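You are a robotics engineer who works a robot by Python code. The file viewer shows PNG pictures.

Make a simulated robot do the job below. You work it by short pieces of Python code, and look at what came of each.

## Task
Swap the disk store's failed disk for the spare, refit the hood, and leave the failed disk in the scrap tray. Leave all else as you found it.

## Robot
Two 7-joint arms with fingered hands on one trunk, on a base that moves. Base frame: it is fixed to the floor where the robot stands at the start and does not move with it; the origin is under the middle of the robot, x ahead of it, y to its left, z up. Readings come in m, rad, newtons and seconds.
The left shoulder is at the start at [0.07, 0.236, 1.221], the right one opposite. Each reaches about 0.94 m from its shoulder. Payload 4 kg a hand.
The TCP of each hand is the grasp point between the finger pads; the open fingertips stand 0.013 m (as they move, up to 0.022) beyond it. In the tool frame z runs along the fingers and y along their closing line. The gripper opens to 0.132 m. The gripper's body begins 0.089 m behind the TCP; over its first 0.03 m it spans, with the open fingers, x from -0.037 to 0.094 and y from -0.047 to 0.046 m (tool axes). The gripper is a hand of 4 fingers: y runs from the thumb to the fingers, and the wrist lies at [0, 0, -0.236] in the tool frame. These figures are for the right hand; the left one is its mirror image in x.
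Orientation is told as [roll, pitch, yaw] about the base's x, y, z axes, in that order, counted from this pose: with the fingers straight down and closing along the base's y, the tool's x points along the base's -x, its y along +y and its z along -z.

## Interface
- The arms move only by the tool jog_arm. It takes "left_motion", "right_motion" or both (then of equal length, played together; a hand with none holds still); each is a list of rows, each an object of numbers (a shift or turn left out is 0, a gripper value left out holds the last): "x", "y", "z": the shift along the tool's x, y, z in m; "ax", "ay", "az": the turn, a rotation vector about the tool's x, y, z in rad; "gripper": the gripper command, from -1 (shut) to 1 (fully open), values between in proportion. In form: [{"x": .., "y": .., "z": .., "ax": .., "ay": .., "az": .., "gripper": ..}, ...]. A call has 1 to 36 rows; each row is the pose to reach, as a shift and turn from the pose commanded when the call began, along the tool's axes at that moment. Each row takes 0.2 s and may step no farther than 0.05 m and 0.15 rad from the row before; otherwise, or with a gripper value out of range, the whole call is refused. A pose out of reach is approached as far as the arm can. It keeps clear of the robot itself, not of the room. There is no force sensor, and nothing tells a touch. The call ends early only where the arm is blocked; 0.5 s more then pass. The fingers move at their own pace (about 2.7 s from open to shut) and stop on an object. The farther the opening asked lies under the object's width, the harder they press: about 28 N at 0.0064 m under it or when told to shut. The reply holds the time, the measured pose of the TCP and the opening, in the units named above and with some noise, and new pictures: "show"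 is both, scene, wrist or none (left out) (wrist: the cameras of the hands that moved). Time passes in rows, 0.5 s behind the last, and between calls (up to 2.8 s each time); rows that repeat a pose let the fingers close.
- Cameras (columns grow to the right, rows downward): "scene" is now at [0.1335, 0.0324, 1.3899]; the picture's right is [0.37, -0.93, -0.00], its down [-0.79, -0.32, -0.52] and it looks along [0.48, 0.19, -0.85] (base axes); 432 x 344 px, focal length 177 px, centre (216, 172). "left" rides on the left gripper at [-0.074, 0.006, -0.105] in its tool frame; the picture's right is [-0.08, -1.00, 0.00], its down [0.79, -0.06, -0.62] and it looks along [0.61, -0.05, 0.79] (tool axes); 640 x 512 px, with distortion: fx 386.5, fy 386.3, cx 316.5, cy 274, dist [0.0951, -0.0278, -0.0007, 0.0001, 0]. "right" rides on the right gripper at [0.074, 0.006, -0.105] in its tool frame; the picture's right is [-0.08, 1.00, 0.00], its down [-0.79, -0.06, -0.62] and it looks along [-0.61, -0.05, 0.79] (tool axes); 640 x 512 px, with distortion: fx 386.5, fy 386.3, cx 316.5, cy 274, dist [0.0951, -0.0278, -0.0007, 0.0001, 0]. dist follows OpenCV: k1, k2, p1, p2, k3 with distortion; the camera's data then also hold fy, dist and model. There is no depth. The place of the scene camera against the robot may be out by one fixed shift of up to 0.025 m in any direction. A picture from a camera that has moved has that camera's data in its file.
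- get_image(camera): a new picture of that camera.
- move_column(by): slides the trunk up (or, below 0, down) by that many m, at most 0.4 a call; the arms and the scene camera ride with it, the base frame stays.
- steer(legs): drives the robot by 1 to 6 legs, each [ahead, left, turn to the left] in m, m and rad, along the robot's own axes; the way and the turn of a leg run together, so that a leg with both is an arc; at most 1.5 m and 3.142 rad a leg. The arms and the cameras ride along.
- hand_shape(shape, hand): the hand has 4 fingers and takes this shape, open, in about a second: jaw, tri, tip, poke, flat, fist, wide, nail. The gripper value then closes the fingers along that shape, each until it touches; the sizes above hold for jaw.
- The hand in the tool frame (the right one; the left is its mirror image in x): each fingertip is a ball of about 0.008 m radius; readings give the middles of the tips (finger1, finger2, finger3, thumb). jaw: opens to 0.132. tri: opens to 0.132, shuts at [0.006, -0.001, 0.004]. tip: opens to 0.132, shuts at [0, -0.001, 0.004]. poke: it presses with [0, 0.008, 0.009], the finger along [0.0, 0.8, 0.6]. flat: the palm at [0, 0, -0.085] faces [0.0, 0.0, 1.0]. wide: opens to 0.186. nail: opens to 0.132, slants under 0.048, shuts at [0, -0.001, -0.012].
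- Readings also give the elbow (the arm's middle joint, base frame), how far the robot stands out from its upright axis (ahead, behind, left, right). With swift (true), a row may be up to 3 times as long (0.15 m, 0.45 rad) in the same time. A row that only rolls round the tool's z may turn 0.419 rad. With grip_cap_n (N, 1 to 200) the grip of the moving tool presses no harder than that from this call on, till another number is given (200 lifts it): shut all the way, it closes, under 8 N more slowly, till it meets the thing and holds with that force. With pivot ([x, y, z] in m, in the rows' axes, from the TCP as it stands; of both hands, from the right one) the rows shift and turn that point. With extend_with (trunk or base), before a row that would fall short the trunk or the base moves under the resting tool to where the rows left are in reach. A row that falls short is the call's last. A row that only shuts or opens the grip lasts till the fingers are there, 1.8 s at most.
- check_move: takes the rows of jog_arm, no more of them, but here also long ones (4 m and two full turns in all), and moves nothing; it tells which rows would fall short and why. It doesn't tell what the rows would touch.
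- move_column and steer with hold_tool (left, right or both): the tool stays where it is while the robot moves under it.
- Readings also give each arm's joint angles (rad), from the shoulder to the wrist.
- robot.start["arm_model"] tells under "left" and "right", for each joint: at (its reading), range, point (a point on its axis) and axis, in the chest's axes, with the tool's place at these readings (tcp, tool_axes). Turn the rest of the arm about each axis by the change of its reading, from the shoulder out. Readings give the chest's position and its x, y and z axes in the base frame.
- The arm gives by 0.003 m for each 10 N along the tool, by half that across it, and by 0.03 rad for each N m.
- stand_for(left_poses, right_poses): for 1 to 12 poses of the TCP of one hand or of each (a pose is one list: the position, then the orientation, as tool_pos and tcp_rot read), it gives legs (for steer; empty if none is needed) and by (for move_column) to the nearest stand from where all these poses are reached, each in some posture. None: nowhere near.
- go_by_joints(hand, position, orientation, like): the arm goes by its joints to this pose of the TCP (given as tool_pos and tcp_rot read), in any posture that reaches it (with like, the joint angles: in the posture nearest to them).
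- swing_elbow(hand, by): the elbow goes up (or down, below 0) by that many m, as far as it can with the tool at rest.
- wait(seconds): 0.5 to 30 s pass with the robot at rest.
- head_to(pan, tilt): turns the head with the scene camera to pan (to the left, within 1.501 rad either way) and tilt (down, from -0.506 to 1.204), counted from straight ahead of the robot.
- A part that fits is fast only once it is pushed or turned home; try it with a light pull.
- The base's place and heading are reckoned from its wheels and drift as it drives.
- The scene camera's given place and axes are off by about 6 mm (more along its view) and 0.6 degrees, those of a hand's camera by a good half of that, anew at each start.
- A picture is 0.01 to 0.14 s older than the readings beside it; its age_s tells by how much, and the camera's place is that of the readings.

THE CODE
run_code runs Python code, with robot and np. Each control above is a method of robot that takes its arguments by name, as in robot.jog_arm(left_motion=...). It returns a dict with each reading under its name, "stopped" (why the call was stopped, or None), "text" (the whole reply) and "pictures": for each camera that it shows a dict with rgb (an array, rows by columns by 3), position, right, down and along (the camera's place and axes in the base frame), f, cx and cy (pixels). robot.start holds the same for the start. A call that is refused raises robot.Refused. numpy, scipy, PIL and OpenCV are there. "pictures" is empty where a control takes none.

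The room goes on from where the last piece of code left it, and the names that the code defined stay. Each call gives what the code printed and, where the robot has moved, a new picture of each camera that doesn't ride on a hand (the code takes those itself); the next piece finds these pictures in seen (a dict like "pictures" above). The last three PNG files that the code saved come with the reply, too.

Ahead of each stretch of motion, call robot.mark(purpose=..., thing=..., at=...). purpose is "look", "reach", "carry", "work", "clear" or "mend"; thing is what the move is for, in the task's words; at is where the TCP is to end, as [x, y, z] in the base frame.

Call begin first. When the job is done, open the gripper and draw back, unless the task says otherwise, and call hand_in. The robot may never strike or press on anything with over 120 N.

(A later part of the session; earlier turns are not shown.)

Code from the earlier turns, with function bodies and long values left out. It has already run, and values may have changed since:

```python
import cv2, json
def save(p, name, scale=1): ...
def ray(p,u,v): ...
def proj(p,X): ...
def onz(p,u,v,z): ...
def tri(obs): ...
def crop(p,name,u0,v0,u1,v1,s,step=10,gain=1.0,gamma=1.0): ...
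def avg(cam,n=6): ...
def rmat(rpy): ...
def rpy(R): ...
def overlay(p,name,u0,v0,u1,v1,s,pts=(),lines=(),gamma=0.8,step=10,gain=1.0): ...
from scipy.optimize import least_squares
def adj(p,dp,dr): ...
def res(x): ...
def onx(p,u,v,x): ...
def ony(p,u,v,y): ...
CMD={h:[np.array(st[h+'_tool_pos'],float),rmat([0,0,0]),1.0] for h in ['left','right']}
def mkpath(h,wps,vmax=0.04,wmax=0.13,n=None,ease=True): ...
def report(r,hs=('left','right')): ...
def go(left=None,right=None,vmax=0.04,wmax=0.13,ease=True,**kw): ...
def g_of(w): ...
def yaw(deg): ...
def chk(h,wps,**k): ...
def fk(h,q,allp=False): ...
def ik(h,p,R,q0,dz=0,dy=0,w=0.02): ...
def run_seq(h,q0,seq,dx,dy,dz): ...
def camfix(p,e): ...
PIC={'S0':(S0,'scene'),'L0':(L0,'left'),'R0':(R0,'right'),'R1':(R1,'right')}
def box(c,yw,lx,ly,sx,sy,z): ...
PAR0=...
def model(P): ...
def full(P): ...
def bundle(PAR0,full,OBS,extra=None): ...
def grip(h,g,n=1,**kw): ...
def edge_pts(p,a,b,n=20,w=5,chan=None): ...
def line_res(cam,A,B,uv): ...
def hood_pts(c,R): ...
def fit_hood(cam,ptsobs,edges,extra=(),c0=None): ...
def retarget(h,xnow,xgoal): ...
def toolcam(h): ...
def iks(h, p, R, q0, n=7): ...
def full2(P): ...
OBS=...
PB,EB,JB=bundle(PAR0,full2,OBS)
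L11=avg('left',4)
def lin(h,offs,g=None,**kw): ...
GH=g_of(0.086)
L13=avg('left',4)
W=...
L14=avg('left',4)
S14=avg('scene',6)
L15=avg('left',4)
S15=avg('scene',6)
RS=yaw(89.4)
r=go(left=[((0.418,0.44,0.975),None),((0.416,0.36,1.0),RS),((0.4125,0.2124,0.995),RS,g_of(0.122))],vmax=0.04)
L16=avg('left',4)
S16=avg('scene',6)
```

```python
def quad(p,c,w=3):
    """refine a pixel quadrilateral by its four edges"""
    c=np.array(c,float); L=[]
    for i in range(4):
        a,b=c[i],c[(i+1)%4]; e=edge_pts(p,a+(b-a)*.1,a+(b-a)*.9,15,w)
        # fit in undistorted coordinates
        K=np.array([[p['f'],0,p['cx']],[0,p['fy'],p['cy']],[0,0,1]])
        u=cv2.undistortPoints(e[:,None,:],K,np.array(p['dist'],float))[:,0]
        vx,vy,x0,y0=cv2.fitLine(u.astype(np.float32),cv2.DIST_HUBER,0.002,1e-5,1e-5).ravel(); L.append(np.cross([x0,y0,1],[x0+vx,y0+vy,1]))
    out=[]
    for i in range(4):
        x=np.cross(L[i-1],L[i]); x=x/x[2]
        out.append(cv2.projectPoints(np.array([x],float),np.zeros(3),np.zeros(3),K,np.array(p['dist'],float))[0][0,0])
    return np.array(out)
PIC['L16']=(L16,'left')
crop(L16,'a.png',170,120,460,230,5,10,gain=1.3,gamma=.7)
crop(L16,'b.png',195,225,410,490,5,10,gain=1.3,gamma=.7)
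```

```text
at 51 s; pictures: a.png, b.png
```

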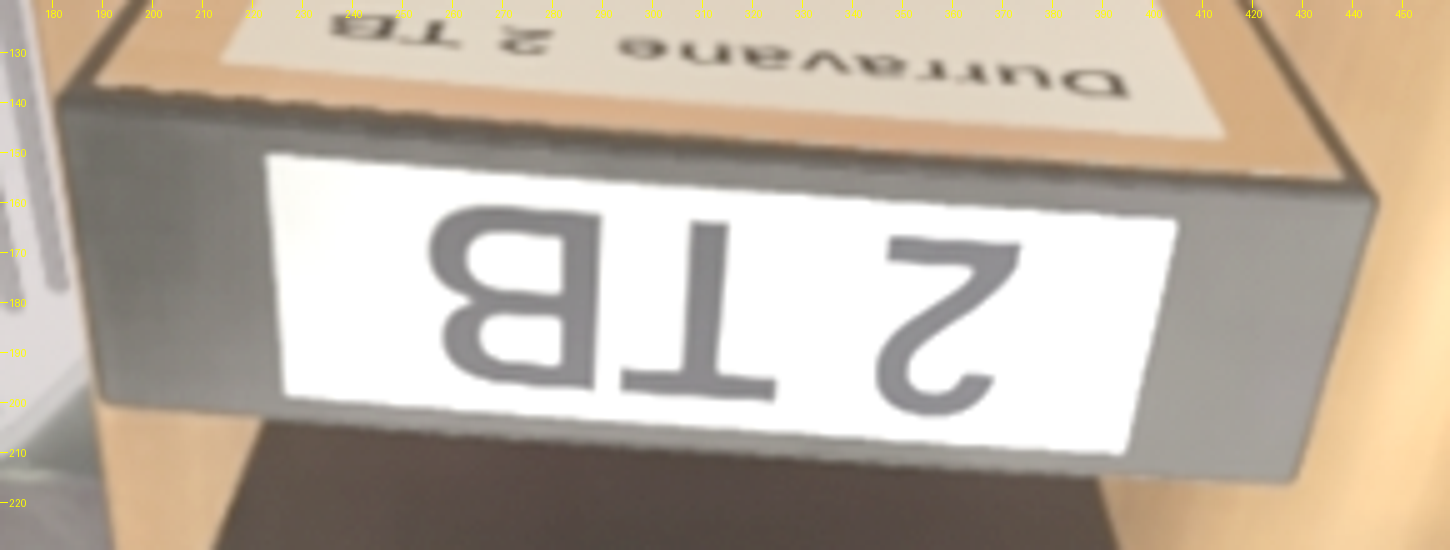

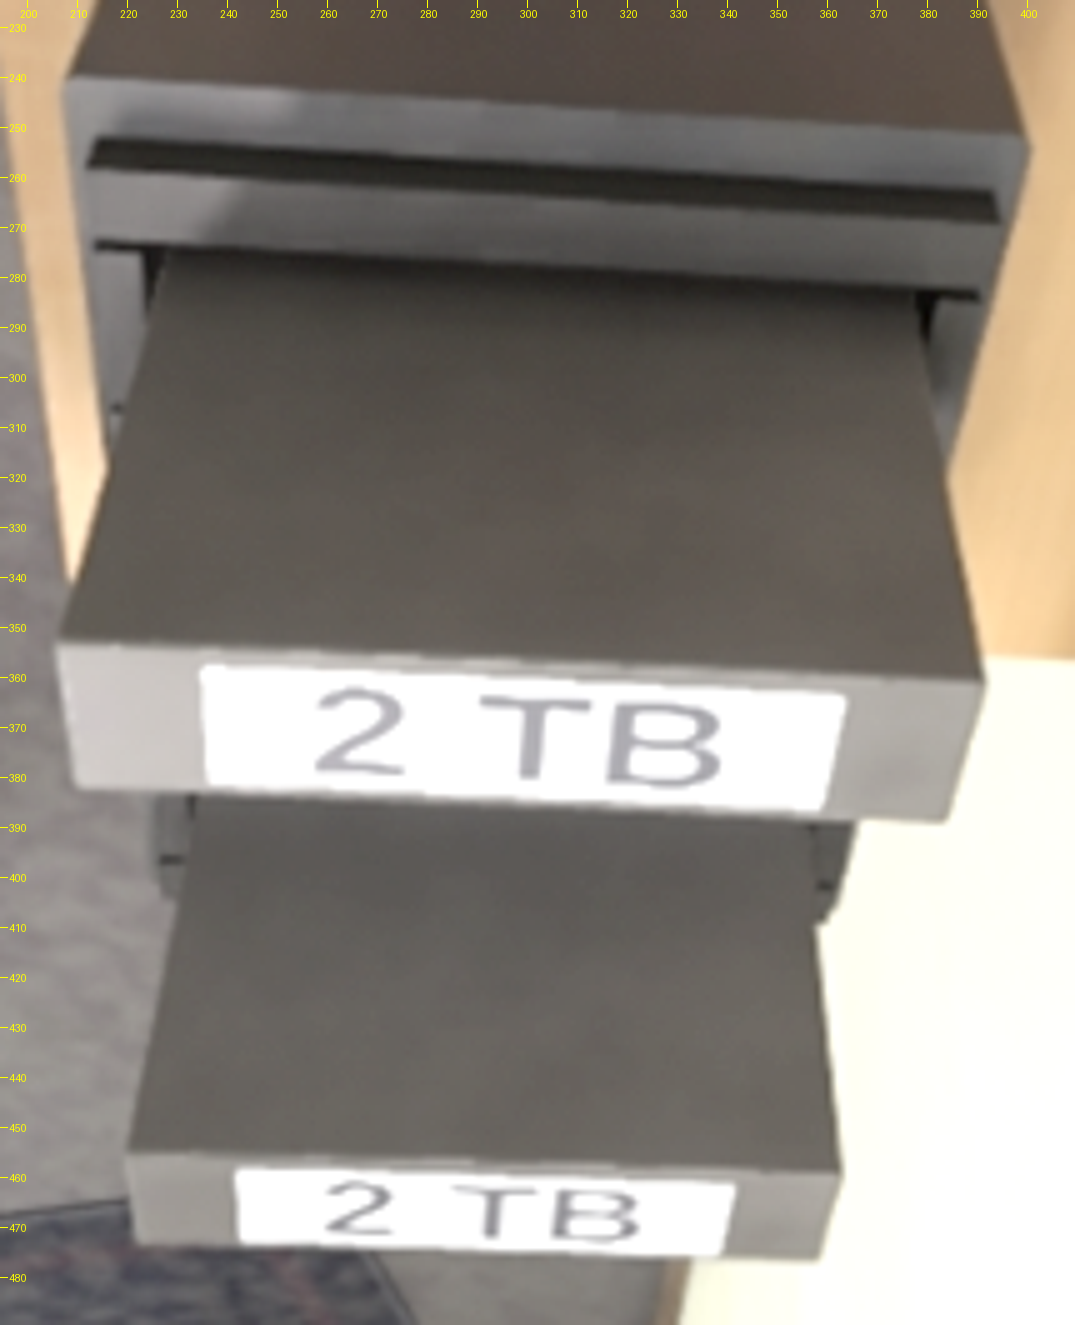

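```python
OBS+=[('diskNL','L16',180.8,140),('diskFL','L16',445.3,159.3),('diskFR','L16',428.7,216.3),('diskNR','L16',189.5,200),
('e1NL','L16',205.5,353),('e1FL','L16',391.8,361.3),('e1FR','L16',383.5,389),('e1NR','L16',209.3,382),('e3NL','L16',219.8,455),('e3FL','L16',363.3,459.3),('e3FR','L16',358.5,476.5),('e3NR','L16',221.3,473.3)]
PAR0.update(PB)
PB,EB,JB=bundle(PAR0,full2,OBS); print(JB['L16'])
```

```text
{'zt': (0.7993, 0.0016), 'hx': (0.4101, 0.0005), 'hy': (0.0468, 0.0005), 'hyaw': (-0.0144, 0.0027), 'hlx': (0.1278, 0.0006), 'hly': (0.1803, 0.0008), 'hz': (0.9664, 0.0012), 'hzb': (0.8855, 0.0015), 'bw': (0.0153, 0.0002), 'bl': (0.0892, 0.0006), 'bz': (1.0022, 0.0011), 'dx': (0.4127, 0.0003), 'dy': (0.2126, 0.0004), 'dyaw': (-0.0089, 0.0034), 'dz': (0.95, 0.0011), 'slx': (0.1284, 0.0009), 'sly': (0.1784, 0.0011), 'tNLx': (0.3185, 0.0011), 'tNLy': (0.5667, 0.0016), 'tNRx': (0.3096, 0.0009), 'tNRy': (-0.0714, 0.0009), 'tFRx': (0.6562, 0.0014), 'tFRy': (-0.0751, 0.0012), 'tFLx': (0.6688, 0.0015), 'tFLy': (0.5607, 0.0023), 'DW': (0.1006, 0.0003), 'DT': (0.0252, 0.0002), 'ez': (0.9587, 0.0011), 'e1x': (0.4114, 0.0004), 'e1y': (0.1018, 0.0004), 'e2x': (0.4107, 0.0004), 'e2y': (0.0478, 0.0005), 'e3x': (0.4102, 0.0005), 'e3y': (-0.0063, 0.0006), 'eyaw': (-0.0088, 0.0027), 'trx': (0.4176, 0.0008), 'try_': (0.4655, 0.0009), 'trlx': (0.1331, 0.0008), 'trly': (0.1789, 0.001), 'trz': (0.8377, 0.0015), 'tryaw': (-0.0003, 0.0042)}
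{'scene': array([ 0.0016, -0.0049, -0.0146,  0.0065, -0.0026,  0.0008]), 'left': array([-0.0005,  0.0022,  0.0043, -0.005 ,  0.0022,  0.0036]), 'right': array([ 0.0004, -0.0015, -0.0005,  0.0001,  0.0046, -0.0009])}
rms 0.5626511740435126 []
[ 0.0001  0.0001  0.     -0.0006 -0.0002  0.0006]
at 51 s; pictures: none, as the robot has not moved
```

```python
r=go(left=[((0.4121,0.2134,0.9235),RS)],vmax=0.025)
L17=avg('left',3)
r=grip('left',GH); G18=r
L18=avg('left',4); save(L18,'a.png',1.5)
```

```text
rows 4
t 52.1 stopped None chest [0.005, -0.0004, 1.3078] base [-0.0033, -0.0002, -0.003]
left pos [0.4124, 0.2132, 0.9242] rot [0.005, 0.001, 1.561] gap 0.1213 | cmd [0.4121 0.2134 0.9235] [0.     0.     1.5603] 0.848
   q [1.822, 0.768, -2.145, 2.178, -1.141, -0.07, -0.239] elbow [0.3354, 0.4598, 1.3588]
t 53.6 stopped None chest [0.0051, -0.0005, 1.3078] base [-0.0033, -0.0002, -0.003]
left pos [0.4124, 0.2132, 0.9244] rot [0.009, 0.0, 1.558] gap 0.0952 | cmd [0.4121 0.2134 0.9235] [0.     0.     1.5603] 0.303
   q [1.824, 0.766, -2.145, 2.175, -1.143, -0.065, -0.241] elbow [0.3354, 0.4598, 1.3588]
[[-0.0234, 0.0912, -0.0026], [-0.0005, 0.0554, 0.005], [0.022, 0.0894, -0.0023], [0.0001, -0.0589, 0.0039]]
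at 54 s; pictures: scene, a.png
```

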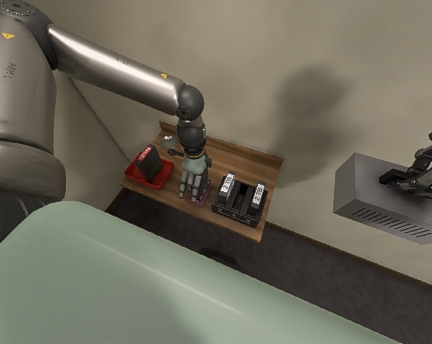

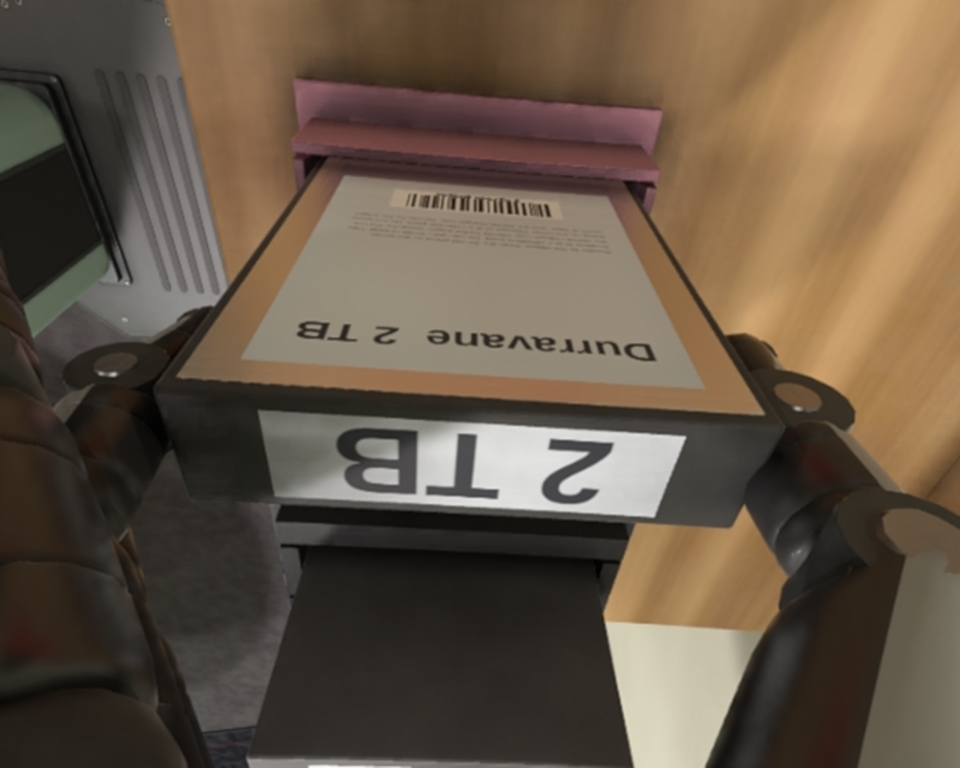

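```python
RB=yaw(-90.4)
W=[((0.4121,0.2134,0.935),RS),((0.4121,0.2134,0.975),RS),((0.412,0.208,1.055),yaw(35)),((0.412,0.16,1.103),yaw(-25)),((0.4115,0.062,1.103),yaw(-84)),((0.4115,0.0478,1.08),RB),((0.4115,0.0478,1.03),RB)]
rows,_=mkpath('left',W,0.03,0.135); print(len(rows))
t=robot.check_move(left_motion=rows)['text']; print(t)
p0,R0_,_g=CMD['left']
for w in rows: print(np.round(p0+R0_@[w['x'],w['y'],w['z']],3),round(np.degrees(w['az'])),end=' | ')
if t.startswith('every row'):
    robot.mark(purpose='carry',thing='spare disk',at=[0.4115,0.0478,0.932])
    r=go(left=W,vmax=0.03,wmax=0.135); print(r['left_fingertips']); G19=r
    L19=avg('left',4); save(L19,'a.png',1.5); crop(L19,'b.png',190,20,450,180,5,10,gain=1.5,gamma=.6)
    S19=avg('scene',6); crop(S19,'c.png',180,140,290,245,9,gamma=0.6)
```

```text
34
every row is in reach
left fingertips at the last pose, as now bent (base frame): [[0.502, 0.024, 1.032], [0.466, 0.047, 1.025], [0.502, 0.07, 1.032], [0.353, 0.048, 1.026]]
[0.412 0.213 0.935] 0 | [0.412 0.213 0.961] 0 | [0.412 0.213 0.98 ] 0 | [0.412 0.213 0.993] 2 | [0.412 0.213 1.005] 7 | [0.412 0.212 1.015] 13 | [0.412 0.212 1.024] 20 | [0.412 0.211 1.032] 29 | [0.412 0.21  1.039] 37 | [0.412 0.209 1.046] 45 | [0.412 0.208 1.053] 52 | [0.412 0.207 1.059] 59 | [0.412 0.205 1.066] 65 | [0.412 0.201 1.073] 71 | [0.412 0.197 1.08 ] 77 | [0.412 0.191 1.086] 84 | [0.412 0.186 1.092] 90 | [0.412 0.179 1.096] 96 | [0.412 0.173 1.1  ] 103 | [0.412 0.166 1.102] 109 | [0.412 0.159 1.103] 115 | [0.412 0.152 1.103] 121 | [0.412 0.143 1.103] 128 | [0.412 0.134 1.103] 134 | [0.412 0.123 1.103] 141 | [0.412 0.112 1.103] 147 | [0.412 0.101 1.103] 153 | [0.412 0.089 1.103] 159 | [0.412 0.077 1.103] 166 | [0.412 0.065 1.103] 172 | [0.412 0.051 1.091] 178 | [0.412 0.048 1.066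] 180 | [0.412 0.048 1.043] 180 | [0.412 0.048 1.03 ] 180 | rows 34
t 61.5 stopped None chest [0.0048, -0.001, 1.3119] base [-0.0033, -0.0002, -0.003]
left pos [0.4109, 0.0466, 1.0305] rot [-0.003, 0.003, -1.575] gap 0.0991 | cmd [0.4115 0.0478 1.03  ] [ 0.      0.     -1.5778] 0.303
   q [2.112, 0.271, -2.063, 2.119, -1.025, 0.279, -2.922] elbow [0.3722, 0.2992, 1.4774]
[[-0.0227, 0.0779, 0.0025], [0.0002, 0.0542, 0.0047], [0.0227, 0.0808, 0.0029], [0.0001, -0.0589, 0.0039]]
at 62 s; pictures: scene, a.png, b.png, c.png
```

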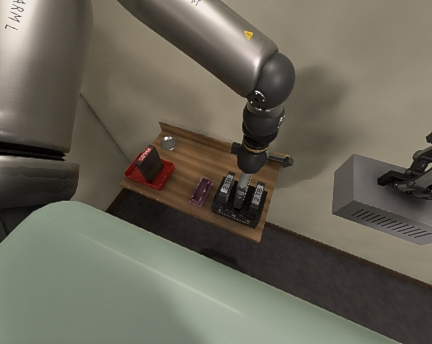

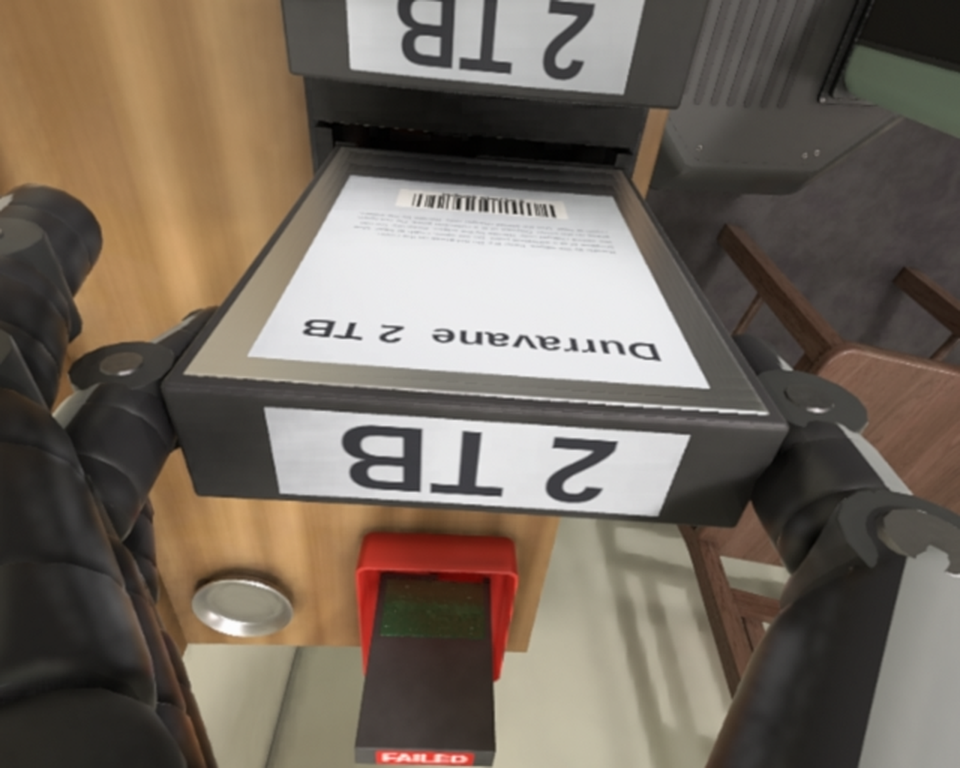

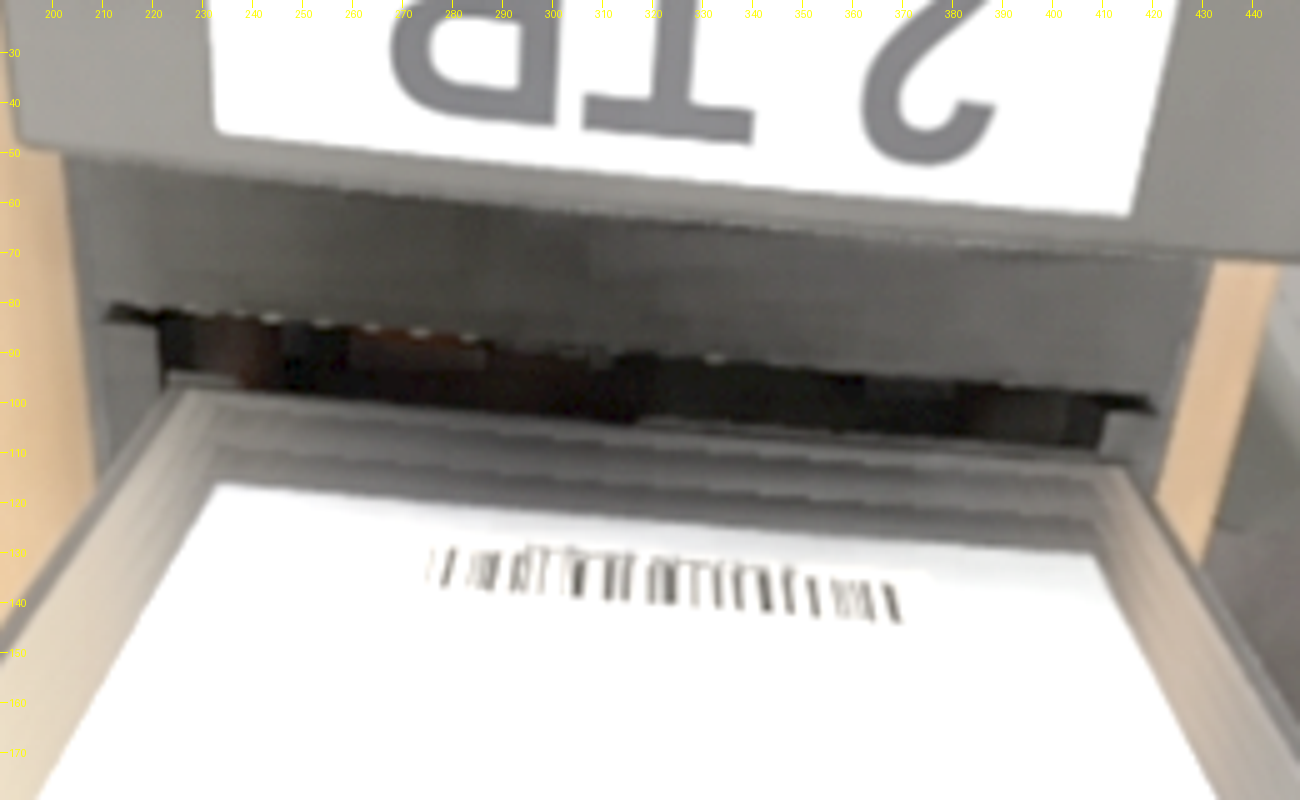

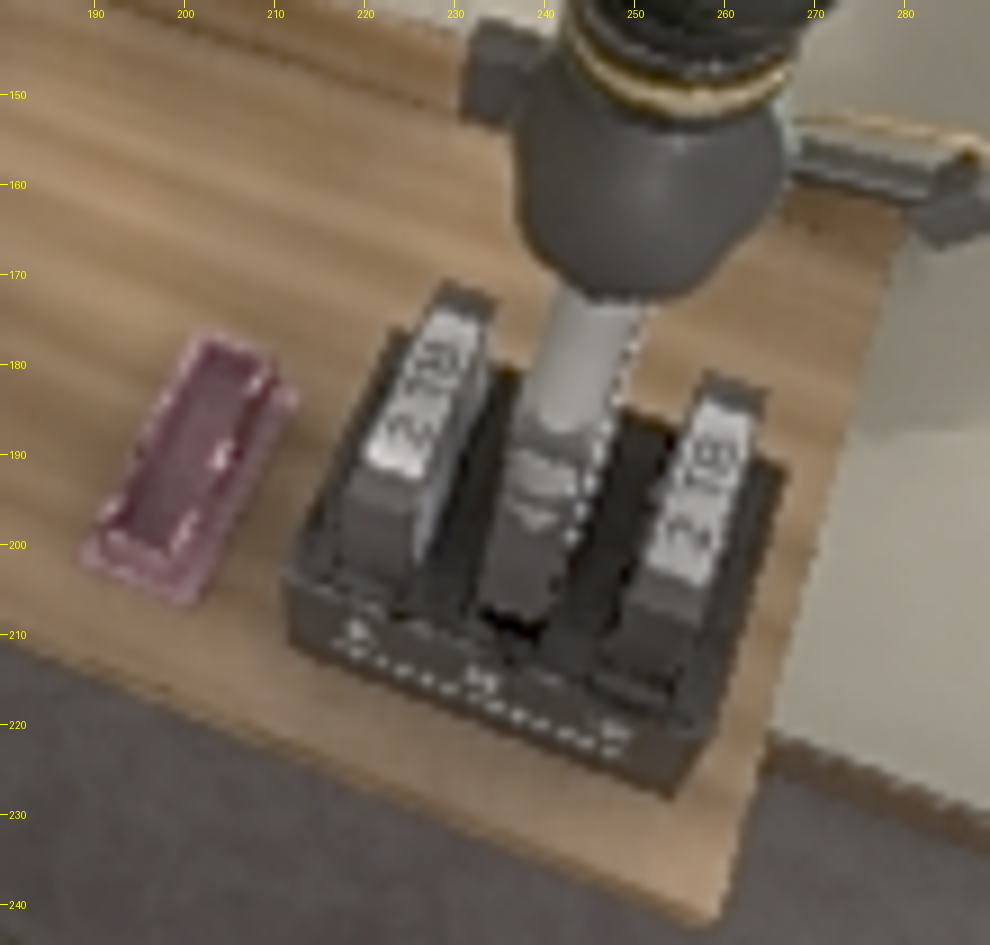

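```python
robot.mark(purpose='work',thing='spare disk',at=[0.4119,0.0492,0.932])
r=lin('left',[(0.0004,0.0008,-z) for z in [0.005,0.010,0.015,0.020,0.026,0.033,0.04]])
L20=avg('left',4); save(L20,'a.png',1.5); crop(L20,'b.png',170,40,470,200,4,10,gain=1.5,gamma=.6)
for L in (L19,L20): print(edge_pts(L,(260,119),(380,127),3,4).ravel(), edge_pts(L,(230,274),(400,285),3,4).ravel())
```

```text
t 63.2 stopped None chest [0.0052, -0.001, 1.3119] base [-0.0033, -0.0002, -0.003]
left pos [0.4111, 0.0499, 0.99] rot [0.0, 0.001, -1.576] gap 0.0991 | cmd [0.4119 0.0486 0.99  ] [ 0.      0.     -1.5778] 0.303
   q [2.032, 0.25, -2.114, 2.101, -0.997, 0.182, -2.936] elbow [0.3856, 0.2958, 1.4496]
[[-0.0227, 0.0779, 0.0025], [0.0002, 0.0542, 0.0047], [0.0227, 0.0808, 0.0029], [0.0001, -0.0589, 0.0039]]
[260.0045 118.9328 319.9356 123.966  379.9051 128.4239] [229.9856 274.2227 314.9649 280.0418 399.9615 285.5957]
[260.0885 117.6727 320.0214 122.6794 379.971  127.4355] [229.9279 275.1144 314.9258 280.6466 399.9354 285.9984]
at 63 s; pictures: scene, a.png, b.png
```

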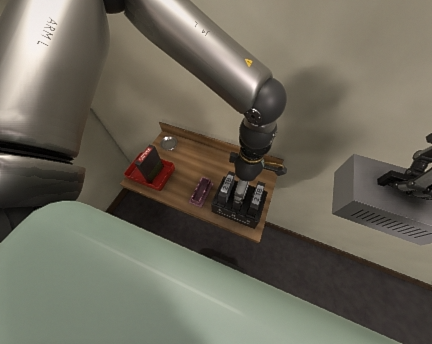

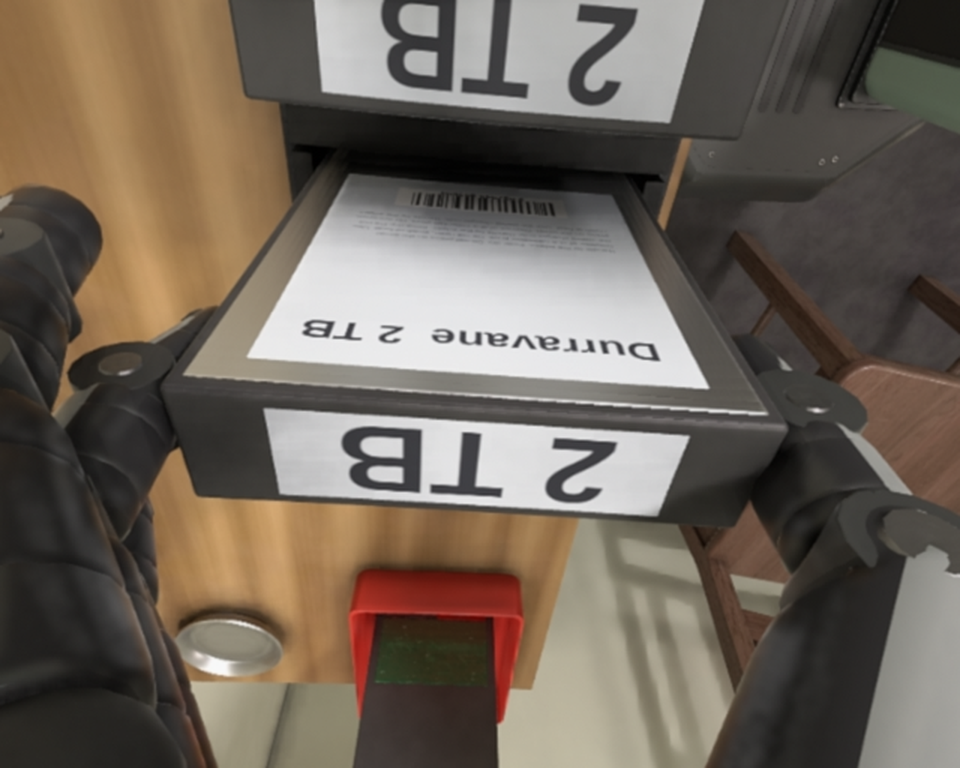

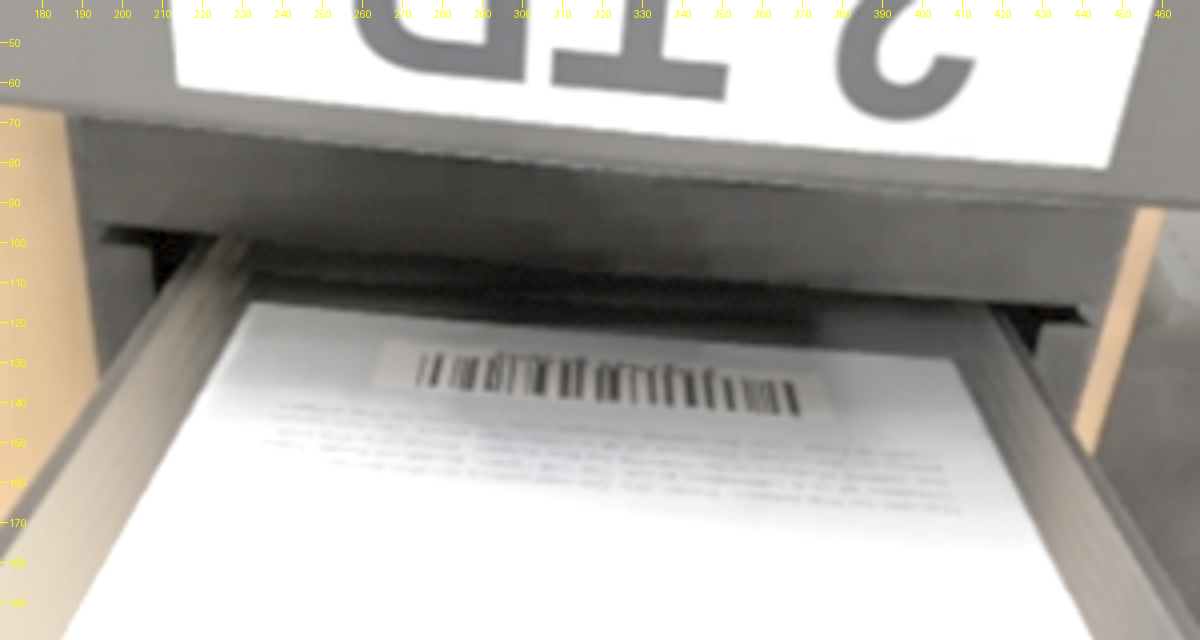

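```python
r=lin('left',[(0,0.0004,-z) for z in [0.010,0.022,0.034,0.044,0.050,0.054,0.057,0.060,0.0625,0.064]]); G21=r
L21=avg('left',4); save(L21,'a.png',1.5); save(L11,'b.png',1.5)
def labelquad(p,c): return quad(p,c,3)
def pose_label(p,c):
    q=labelquad(p,c); return q
qF=quad(L11,[(174,279),(454.5,295),(436,347),(184,333.5)]); qS=quad(L21,[(176,272),(460,290),(440,343),(186.5,329)])
n1a=quad(L11,[(198,405),(408,413.5),(397.5,445),(203,438.5)]); n1b=quad(L21,[(198,405),(408,413.5),(397.5,445),(203,438.5)],) 
print(qF,qS,n1a,n1b,sep='\n')
```

```text
t 65.4 stopped None chest [0.0039, -0.0006, 1.3115] base [-0.0033, -0.0002, -0.003]
left pos [0.4112, 0.0483, 0.9336] rot [0.005, 0.001, -1.575] gap 0.0975 | cmd [0.4119 0.049  0.926 ] [ 0.      0.     -1.5778] 0.303
   q [1.909, 0.202, -2.192, 2.04, -0.941, 0.059, -2.965] elbow [0.4011, 0.2817, 1.4118]
[[-0.0227, 0.0779, 0.0025], [0.0002, 0.0537, 0.0052], [0.0227, 0.0808, 0.0029], [-0.0003, -0.0592, 0.0043]]
[[172.6115 278.0319]
 [454.2817 294.1431]
 [433.4689 347.2041]
 [183.6814 334.4093]]
[[177.6989 274.766 ]
 [462.3904 292.0986]
 [441.7468 346.1683]
 [188.2558 332.2185]]
[[196.8824 405.0104]
 [407.6869 413.8713]
 [396.0576 445.2031]
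 [202.9006 438.0875]]
[[200.0884 404.3577]
 [410.7838 414.5039]
 [400.126  446.0833]
 [205.34   437.8599]]
at 65 s; pictures: scene, a.png, b.png
```

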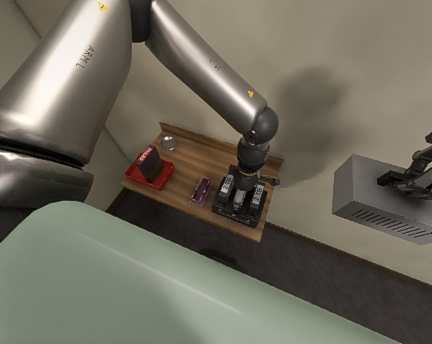

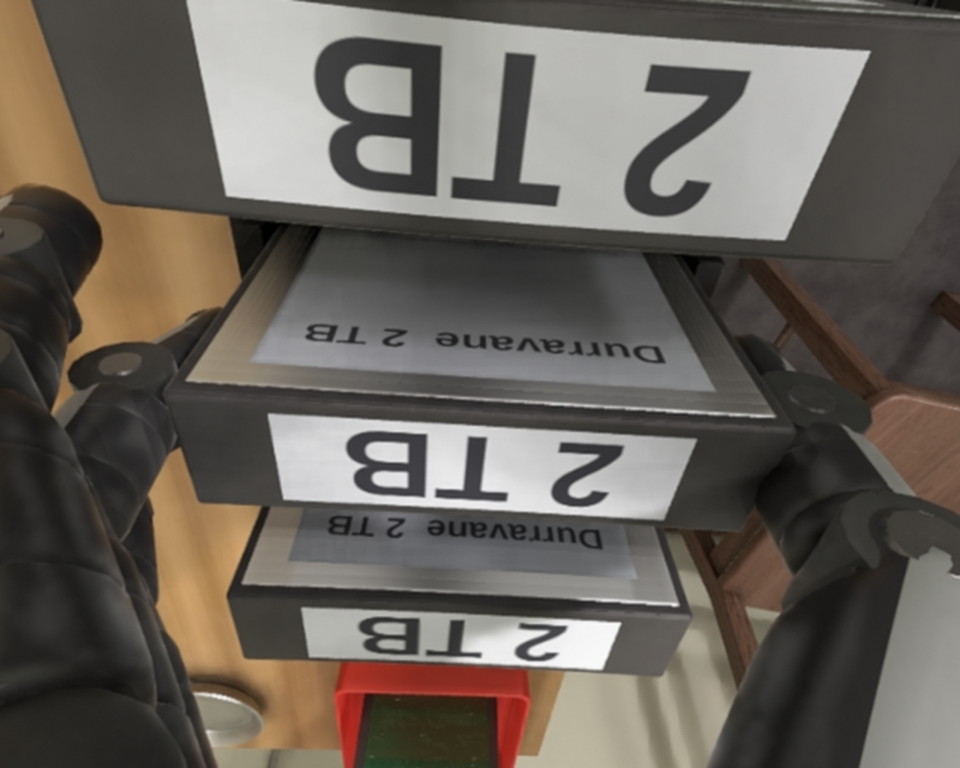

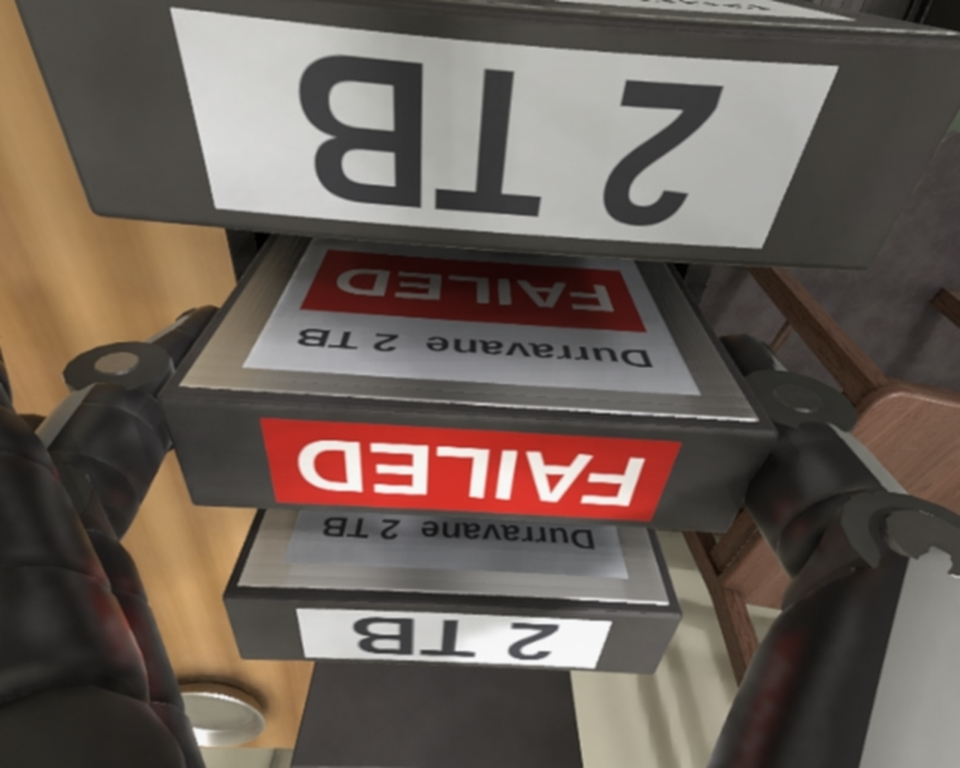

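```python
def tie(p,seeds,w=3):
    return {k:quad(p,c,w) for k,c in seeds.items()}
# order: FR,NR,NL,FL  (R = -y, F = +x)
D11={'2':qF,'1':n1a}; D21={'2':qS,'1':n1b}
def corners(p,seeds):
    g=cv2.cvtColor(p['rgb'],cv2.COLOR_RGB2GRAY); c=np.array(seeds,np.float32)[:,None,:]
    return cv2.cornerSubPix(g,c,(4,4),(-1,-1),(3,40,0.001))[:,0]
c11=corners(L11,[(114,5.5),(558,44),(508,165),(143.5,138)]); c21=corners(L21,[(580,33.5),(524.5,160),(150,130.5)])
c11n=corners(L11,n1a); c21n=corners(L21,n1b); c21s=corners(L21,qS)
print(c11,c21,c11n,c21n,c21s,sep='\n')
def relfit(p,obs,lw=None):
    # camera pose from the two neighbours' labels, then the middle label's offset
    def lab(i,dx=0,dy=0,dz=0,LW=0.0704,LT=0.0202):
        return [box((PB['e'+i+'x']+dx,PB['e'+i+'y']+dy),PB['eyaw'],LW,LT,sx,sy,PB['ez']+dz) for sx,sy in [(1,-1),(-1,-1),(-1,1),(1,1)]]
    def f(x):
        C=camfix(p,EB['left']+x[:6]); r=[]
        for i,(idx,uv) in obs.items():
            X=np.array(lab(i,*(x[6:9] if i=='2' else (0,0,0)),LW=x[9],LT=x[10]))[idx]; r+=list((proj(C,X)-uv).ravel()/0.5)
        return np.r_[r,x[:3]/0.002,x[3:6]/0.004]
    s=least_squares(f,np.r_[np.zeros(9),0.0704,0.0202],x_scale=1e-3); print('middle offset mm',s.x[6:9]*1000,'label',s.x[9:],'rms',s.fun.std())
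relfit(L11,{'2':([0,1,2,3],qF),'1':([0,1,2,3],n1a),'3':([0,1,2,3],c11)})
relfit(L21,{'2':([0,1,2,3],qS),'1':([0,1,2,3],n1b),'3':([1,2,3],c21)})
relfit(L21,{'2':([0,1,2,3],c21s),'1':([0,1,2,3],c21n),'3':([1,2,3],c21)})
```

```text
Traceback (most recent call last):
  File "code49", line 9, in <module>
    c11=corners(L11,[(114,5.5),(558,44),(508,165),(143.5,138)]); c21=corners(L21,[(580,33.5),(524.5,160),(150,130.5)])
  File "code49", line 8, in corners
    return cv2.cornerSubPix(g,c,(4,4),(-1,-1),(3,40,0.001))[:,0]
           ~~~~~~~~~~~~~~~~^^^^^^^^^^^^^^^^^^^^^^^^^^^^^^^^
cv2.error: OpenCV(4.12.0) :-1: error: (-5:Bad argument) in function 'cornerSubPix'
> Overload resolution failed:
>  - Layout of the output array corners is incompatible with cv::Mat
>  - Expected Ptr<cv::UMat> for argument 'corners'
at 65 s; pictures: none, as the robot has not moved
```

```python
def corners(p,seeds):
    g=cv2.cvtColor(p['rgb'],cv2.COLOR_RGB2GRAY); c=np.array(seeds,np.float32).reshape(-1,1,2).copy()
    return cv2.cornerSubPix(g,c,(4,4),(-1,-1),(3,40,0.001))[:,0].astype(float)
c11=corners(L11,[(114,5.5),(558,44),(508,165),(143.5,138)]); c21=corners(L21,[(580,33.5),(524.5,160),(150,130.5)])
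c11n=corners(L11,n1a); c21n=corners(L21,n1b); c21s=corners(L21,qS)
print(c11,c21,c11n,c21n,c21s,sep='\n')
def relfit(p,obs):
    def lab(i,dx=0,dy=0,dz=0,LW=0.0704,LT=0.0202):
        return [box((PB['e'+i+'x']+dx,PB['e'+i+'y']+dy),PB['eyaw'],LW,LT,sx,sy,PB['ez']+dz) for sx,sy in [(1,-1),(-1,-1),(-1,1),(1,1)]]
    def f(x):
        C=camfix(p,EB['left']+x[:6]); r=[]
        for i,(idx,uv) in obs.items():
            X=np.array(lab(i,*(x[6:9] if i=='2' else (0,0,0)),LW=x[9],LT=x[10]))[idx]; r+=list((proj(C,X)-uv).ravel()/0.5)
        return np.r_[r,x[:3]/0.002,x[3:6]/0.004]
    s=least_squares(f,np.r_[np.zeros(9),0.0704,0.0202],x_scale=1e-3); print('middle offset mm',s.x[6:9]*1000,'label',s.x[9:],'rms',s.fun.std())
relfit(L11,{'2':([0,1,2,3],qF),'1':([0,1,2,3],n1a),'3':([0,1,2,3],c11)})
relfit(L21,{'2':([0,1,2,3],qS),'1':([0,1,2,3],n1b),'3':([1,2,3],c21)})
relfit(L21,{'2':([0,1,2,3],c21s),'1':([0,1,2,3],c21n),'3':([1,2,3],c21)})
```

```text
[[113.0084   4.5412]
 [558.5758  43.6394]
 [507.0988 165.1925]
 [143.3112 138.498 ]]
[[580.0562  33.5071]
 [522.7559 159.7774]
 [150.3591 130.354 ]]
[[196.9752 405.3617]
 [407.5632 413.9596]
 [395.4872 445.5887]
 [203.3089 438.1676]]
[[200.3149 404.5337]
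 [413.7464 414.542 ]
 [400.4632 446.5591]
 [205.8667 438.4149]]
[[178.0928 275.2889]
 [464.3572 292.2773]
 [441.9078 346.3179]
 [188.6317 332.7748]]
middle offset mm [ 0.028  -0.0709  0.0586] label [0.0703 0.0201] rms 0.26434270234939033
middle offset mm [ 0.0325 -0.2447 -0.0316] label [0.0697 0.02  ] rms 0.9409373340165395
middle offset mm [-0.0192 -0.0753 -0.0091] label [0.0701 0.0201] rms 0.5339901268350145
at 65 s; pictures: none, as the robot has not moved
```

```python
r=lin('left',[(0,-0.0003,z) for z in [0.005,0.0085,0.0105]])
L22=avg('left',4); save(L22,'a.png',1.5)
def meas(L,s2,s1,s3):
    a=corners(L,s2); b=corners(L,s1); c=corners(L,s3); relfit(L,{'2':([0,1,2,3],a),'1':([0,1,2,3],b),'3':([1,2,3],c)}); return a,b,c
print(meas(L22,c21s,c21n,c21))
```

```text
t 66.2 stopped None chest [0.0058, -0.0014, 1.3112] base [-0.0033, -0.0002, -0.003]
left pos [0.4123, 0.0491, 0.9326] rot [0.008, 0.001, -1.577] gap 0.0978 | cmd [0.4119 0.0487 0.9365] [ 0.      0.     -1.5778] 0.303
   q [1.916, 0.202, -2.189, 2.053, -0.946, 0.056, -2.955] elbow [0.4029, 0.2778, 1.4131]
[[-0.0227, 0.0779, 0.0025], [0.0002, 0.0537, 0.0052], [0.0227, 0.0808, 0.0029], [-0.0003, -0.0592, 0.0043]]
middle offset mm [-0.0713  0.0113 -0.2341] label [0.0702 0.0201] rms 1.3702447649459877
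(array([[179.901 , 271.8636],
       [463.46  , 289.4766],
       [441.2601, 342.8543],
       [190.4996, 329.3785]]), array([[201.722 , 400.7908],
       [413.1575, 411.2739],
       [400.0503, 443.3088],
       [205.8667, 438.4149]]), array([[577.4835,  32.6245],
       [521.304 , 157.6399],
       [153.0414, 127.7606]]))
at 66 s; pictures: scene, a.png
```

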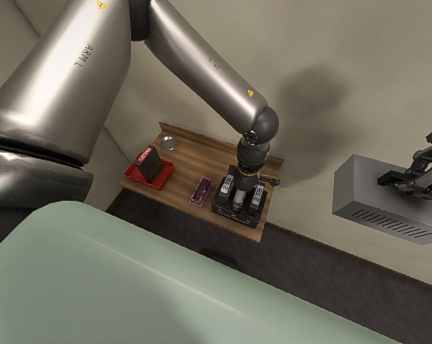

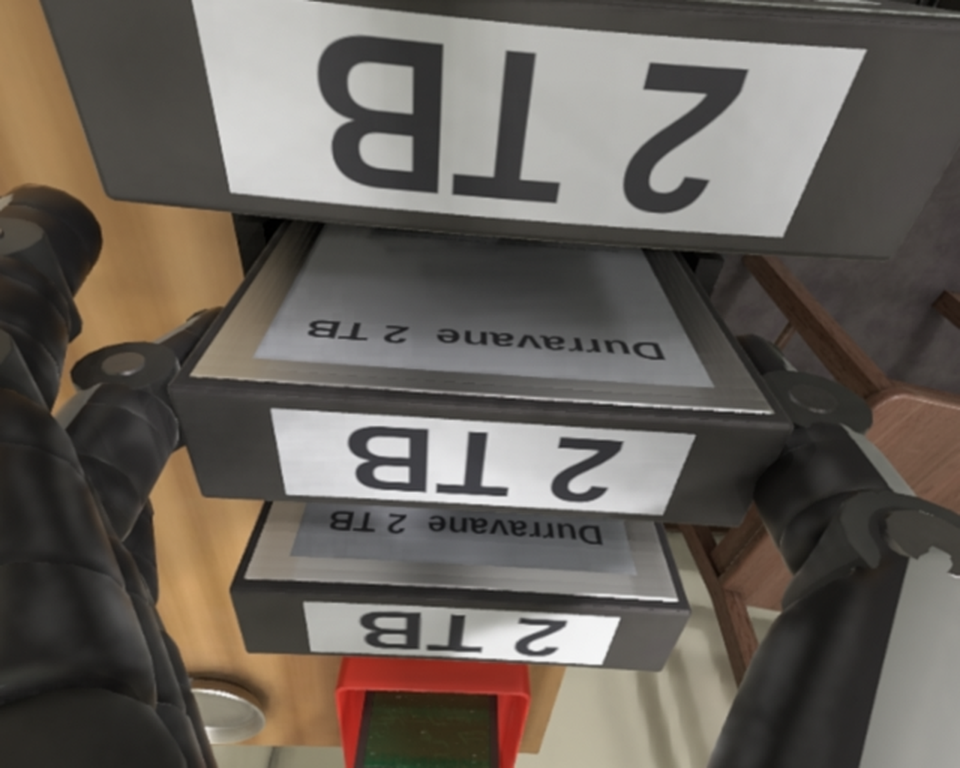

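```python
robot.mark(purpose='clear',thing='spare disk',at=[0.50,0.27,1.04])
r=lin('left',[(0,0,-0.003)],g=g_of(0.128))
r=grip('left',g_of(0.128))
L23=avg('left',4); save(L23,'c.png',1.2); print(meas(L23,c21s+[0,-1.5],c21n+[0,-1.5],c21))
R23=avg('right',4); crop(R23,'a.png',240,70,400,410,3,20,gain=2.0,gamma=.7); save(R23,'b.png',1.5)
report(r)
```

```text
t 66.9 stopped None chest [0.0052, -0.0017, 1.3131] base [-0.0033, -0.0002, -0.003]
left pos [0.4119, 0.0482, 0.9334] rot [0.0, 0.001, -1.577] gap 0.1041 | cmd [0.4119 0.0487 0.9335] [ 0.      0.     -1.5778] 0.939
   q [1.913, 0.204, -2.189, 2.042, -0.944, 0.066, -2.964] elbow [0.4029, 0.2778, 1.4131]
[[-0.0227, 0.0779, 0.0025], [0.0003, 0.0563, 0.0056], [0.0227, 0.0808, 0.0029], [0.0001, -0.0614, 0.0028]]
t 67.7 stopped None chest [0.0055, -0.0018, 1.3129] base [-0.0033, -0.0002, -0.003]
left pos [0.4117, 0.0483, 0.9329] rot [-0.002, 0.003, -1.576] gap 0.1306 | cmd [0.4119 0.0487 0.9335] [ 0.      0.     -1.5778] 0.939
   q [1.913, 0.204, -2.189, 2.04, -0.944, 0.07, -2.965] elbow [0.4014, 0.2809, 1.4101]
[[-0.0229, 0.0999, -0.0114], [0.0003, 0.0728, 0.0054], [0.024, 0.1012, -0.0116], [0.0, -0.0756, 0.0036]]
middle offset mm [ 0.1928  0.3191 -0.6241] label [0.0699 0.0202] rms 0.9611273922846671
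(array([[178.9715, 274.8795],
       [461.0225, 290.3142],
       [439.3058, 343.2918],
       [189.4264, 331.7866]]), array([[200.8571, 402.6183],
       [411.5064, 411.2021],
       [398.6683, 443.2168],
       [206.0399, 436.5717]]), array([[580.2388,  34.6907],
       [522.7559, 159.7774],
       [151.8564, 131.9101]]))
t 67.7 stopped None chest [0.0055, -0.0018, 1.3129] base [-0.0033, -0.0002, -0.003]
left pos [0.4117, 0.0483, 0.9329] rot [-0.002, 0.003, -1.576] gap 0.1306 | cmd [0.4119 0.0487 0.9335] [ 0.      0.     -1.5778] 0.939
   q [1.913, 0.204, -2.189, 2.04, -0.944, 0.07, -2.965] elbow [0.4014, 0.2809, 1.4101]
right pos [0.4282, -0.2639, 1.1798] rot [0.002, -0.001, 1.552] gap 0.0001 | cmd [ 0.43 -0.26  1.18] [0.     0.     1.5551] -1
   q [2.644, 0.794, -2.327, 2.168, -1.269, 0.62, -0.361] elbow [0.2115, -0.4672, 1.5312]
at 68 s; pictures: scene, c.png, a.png, b.png
```

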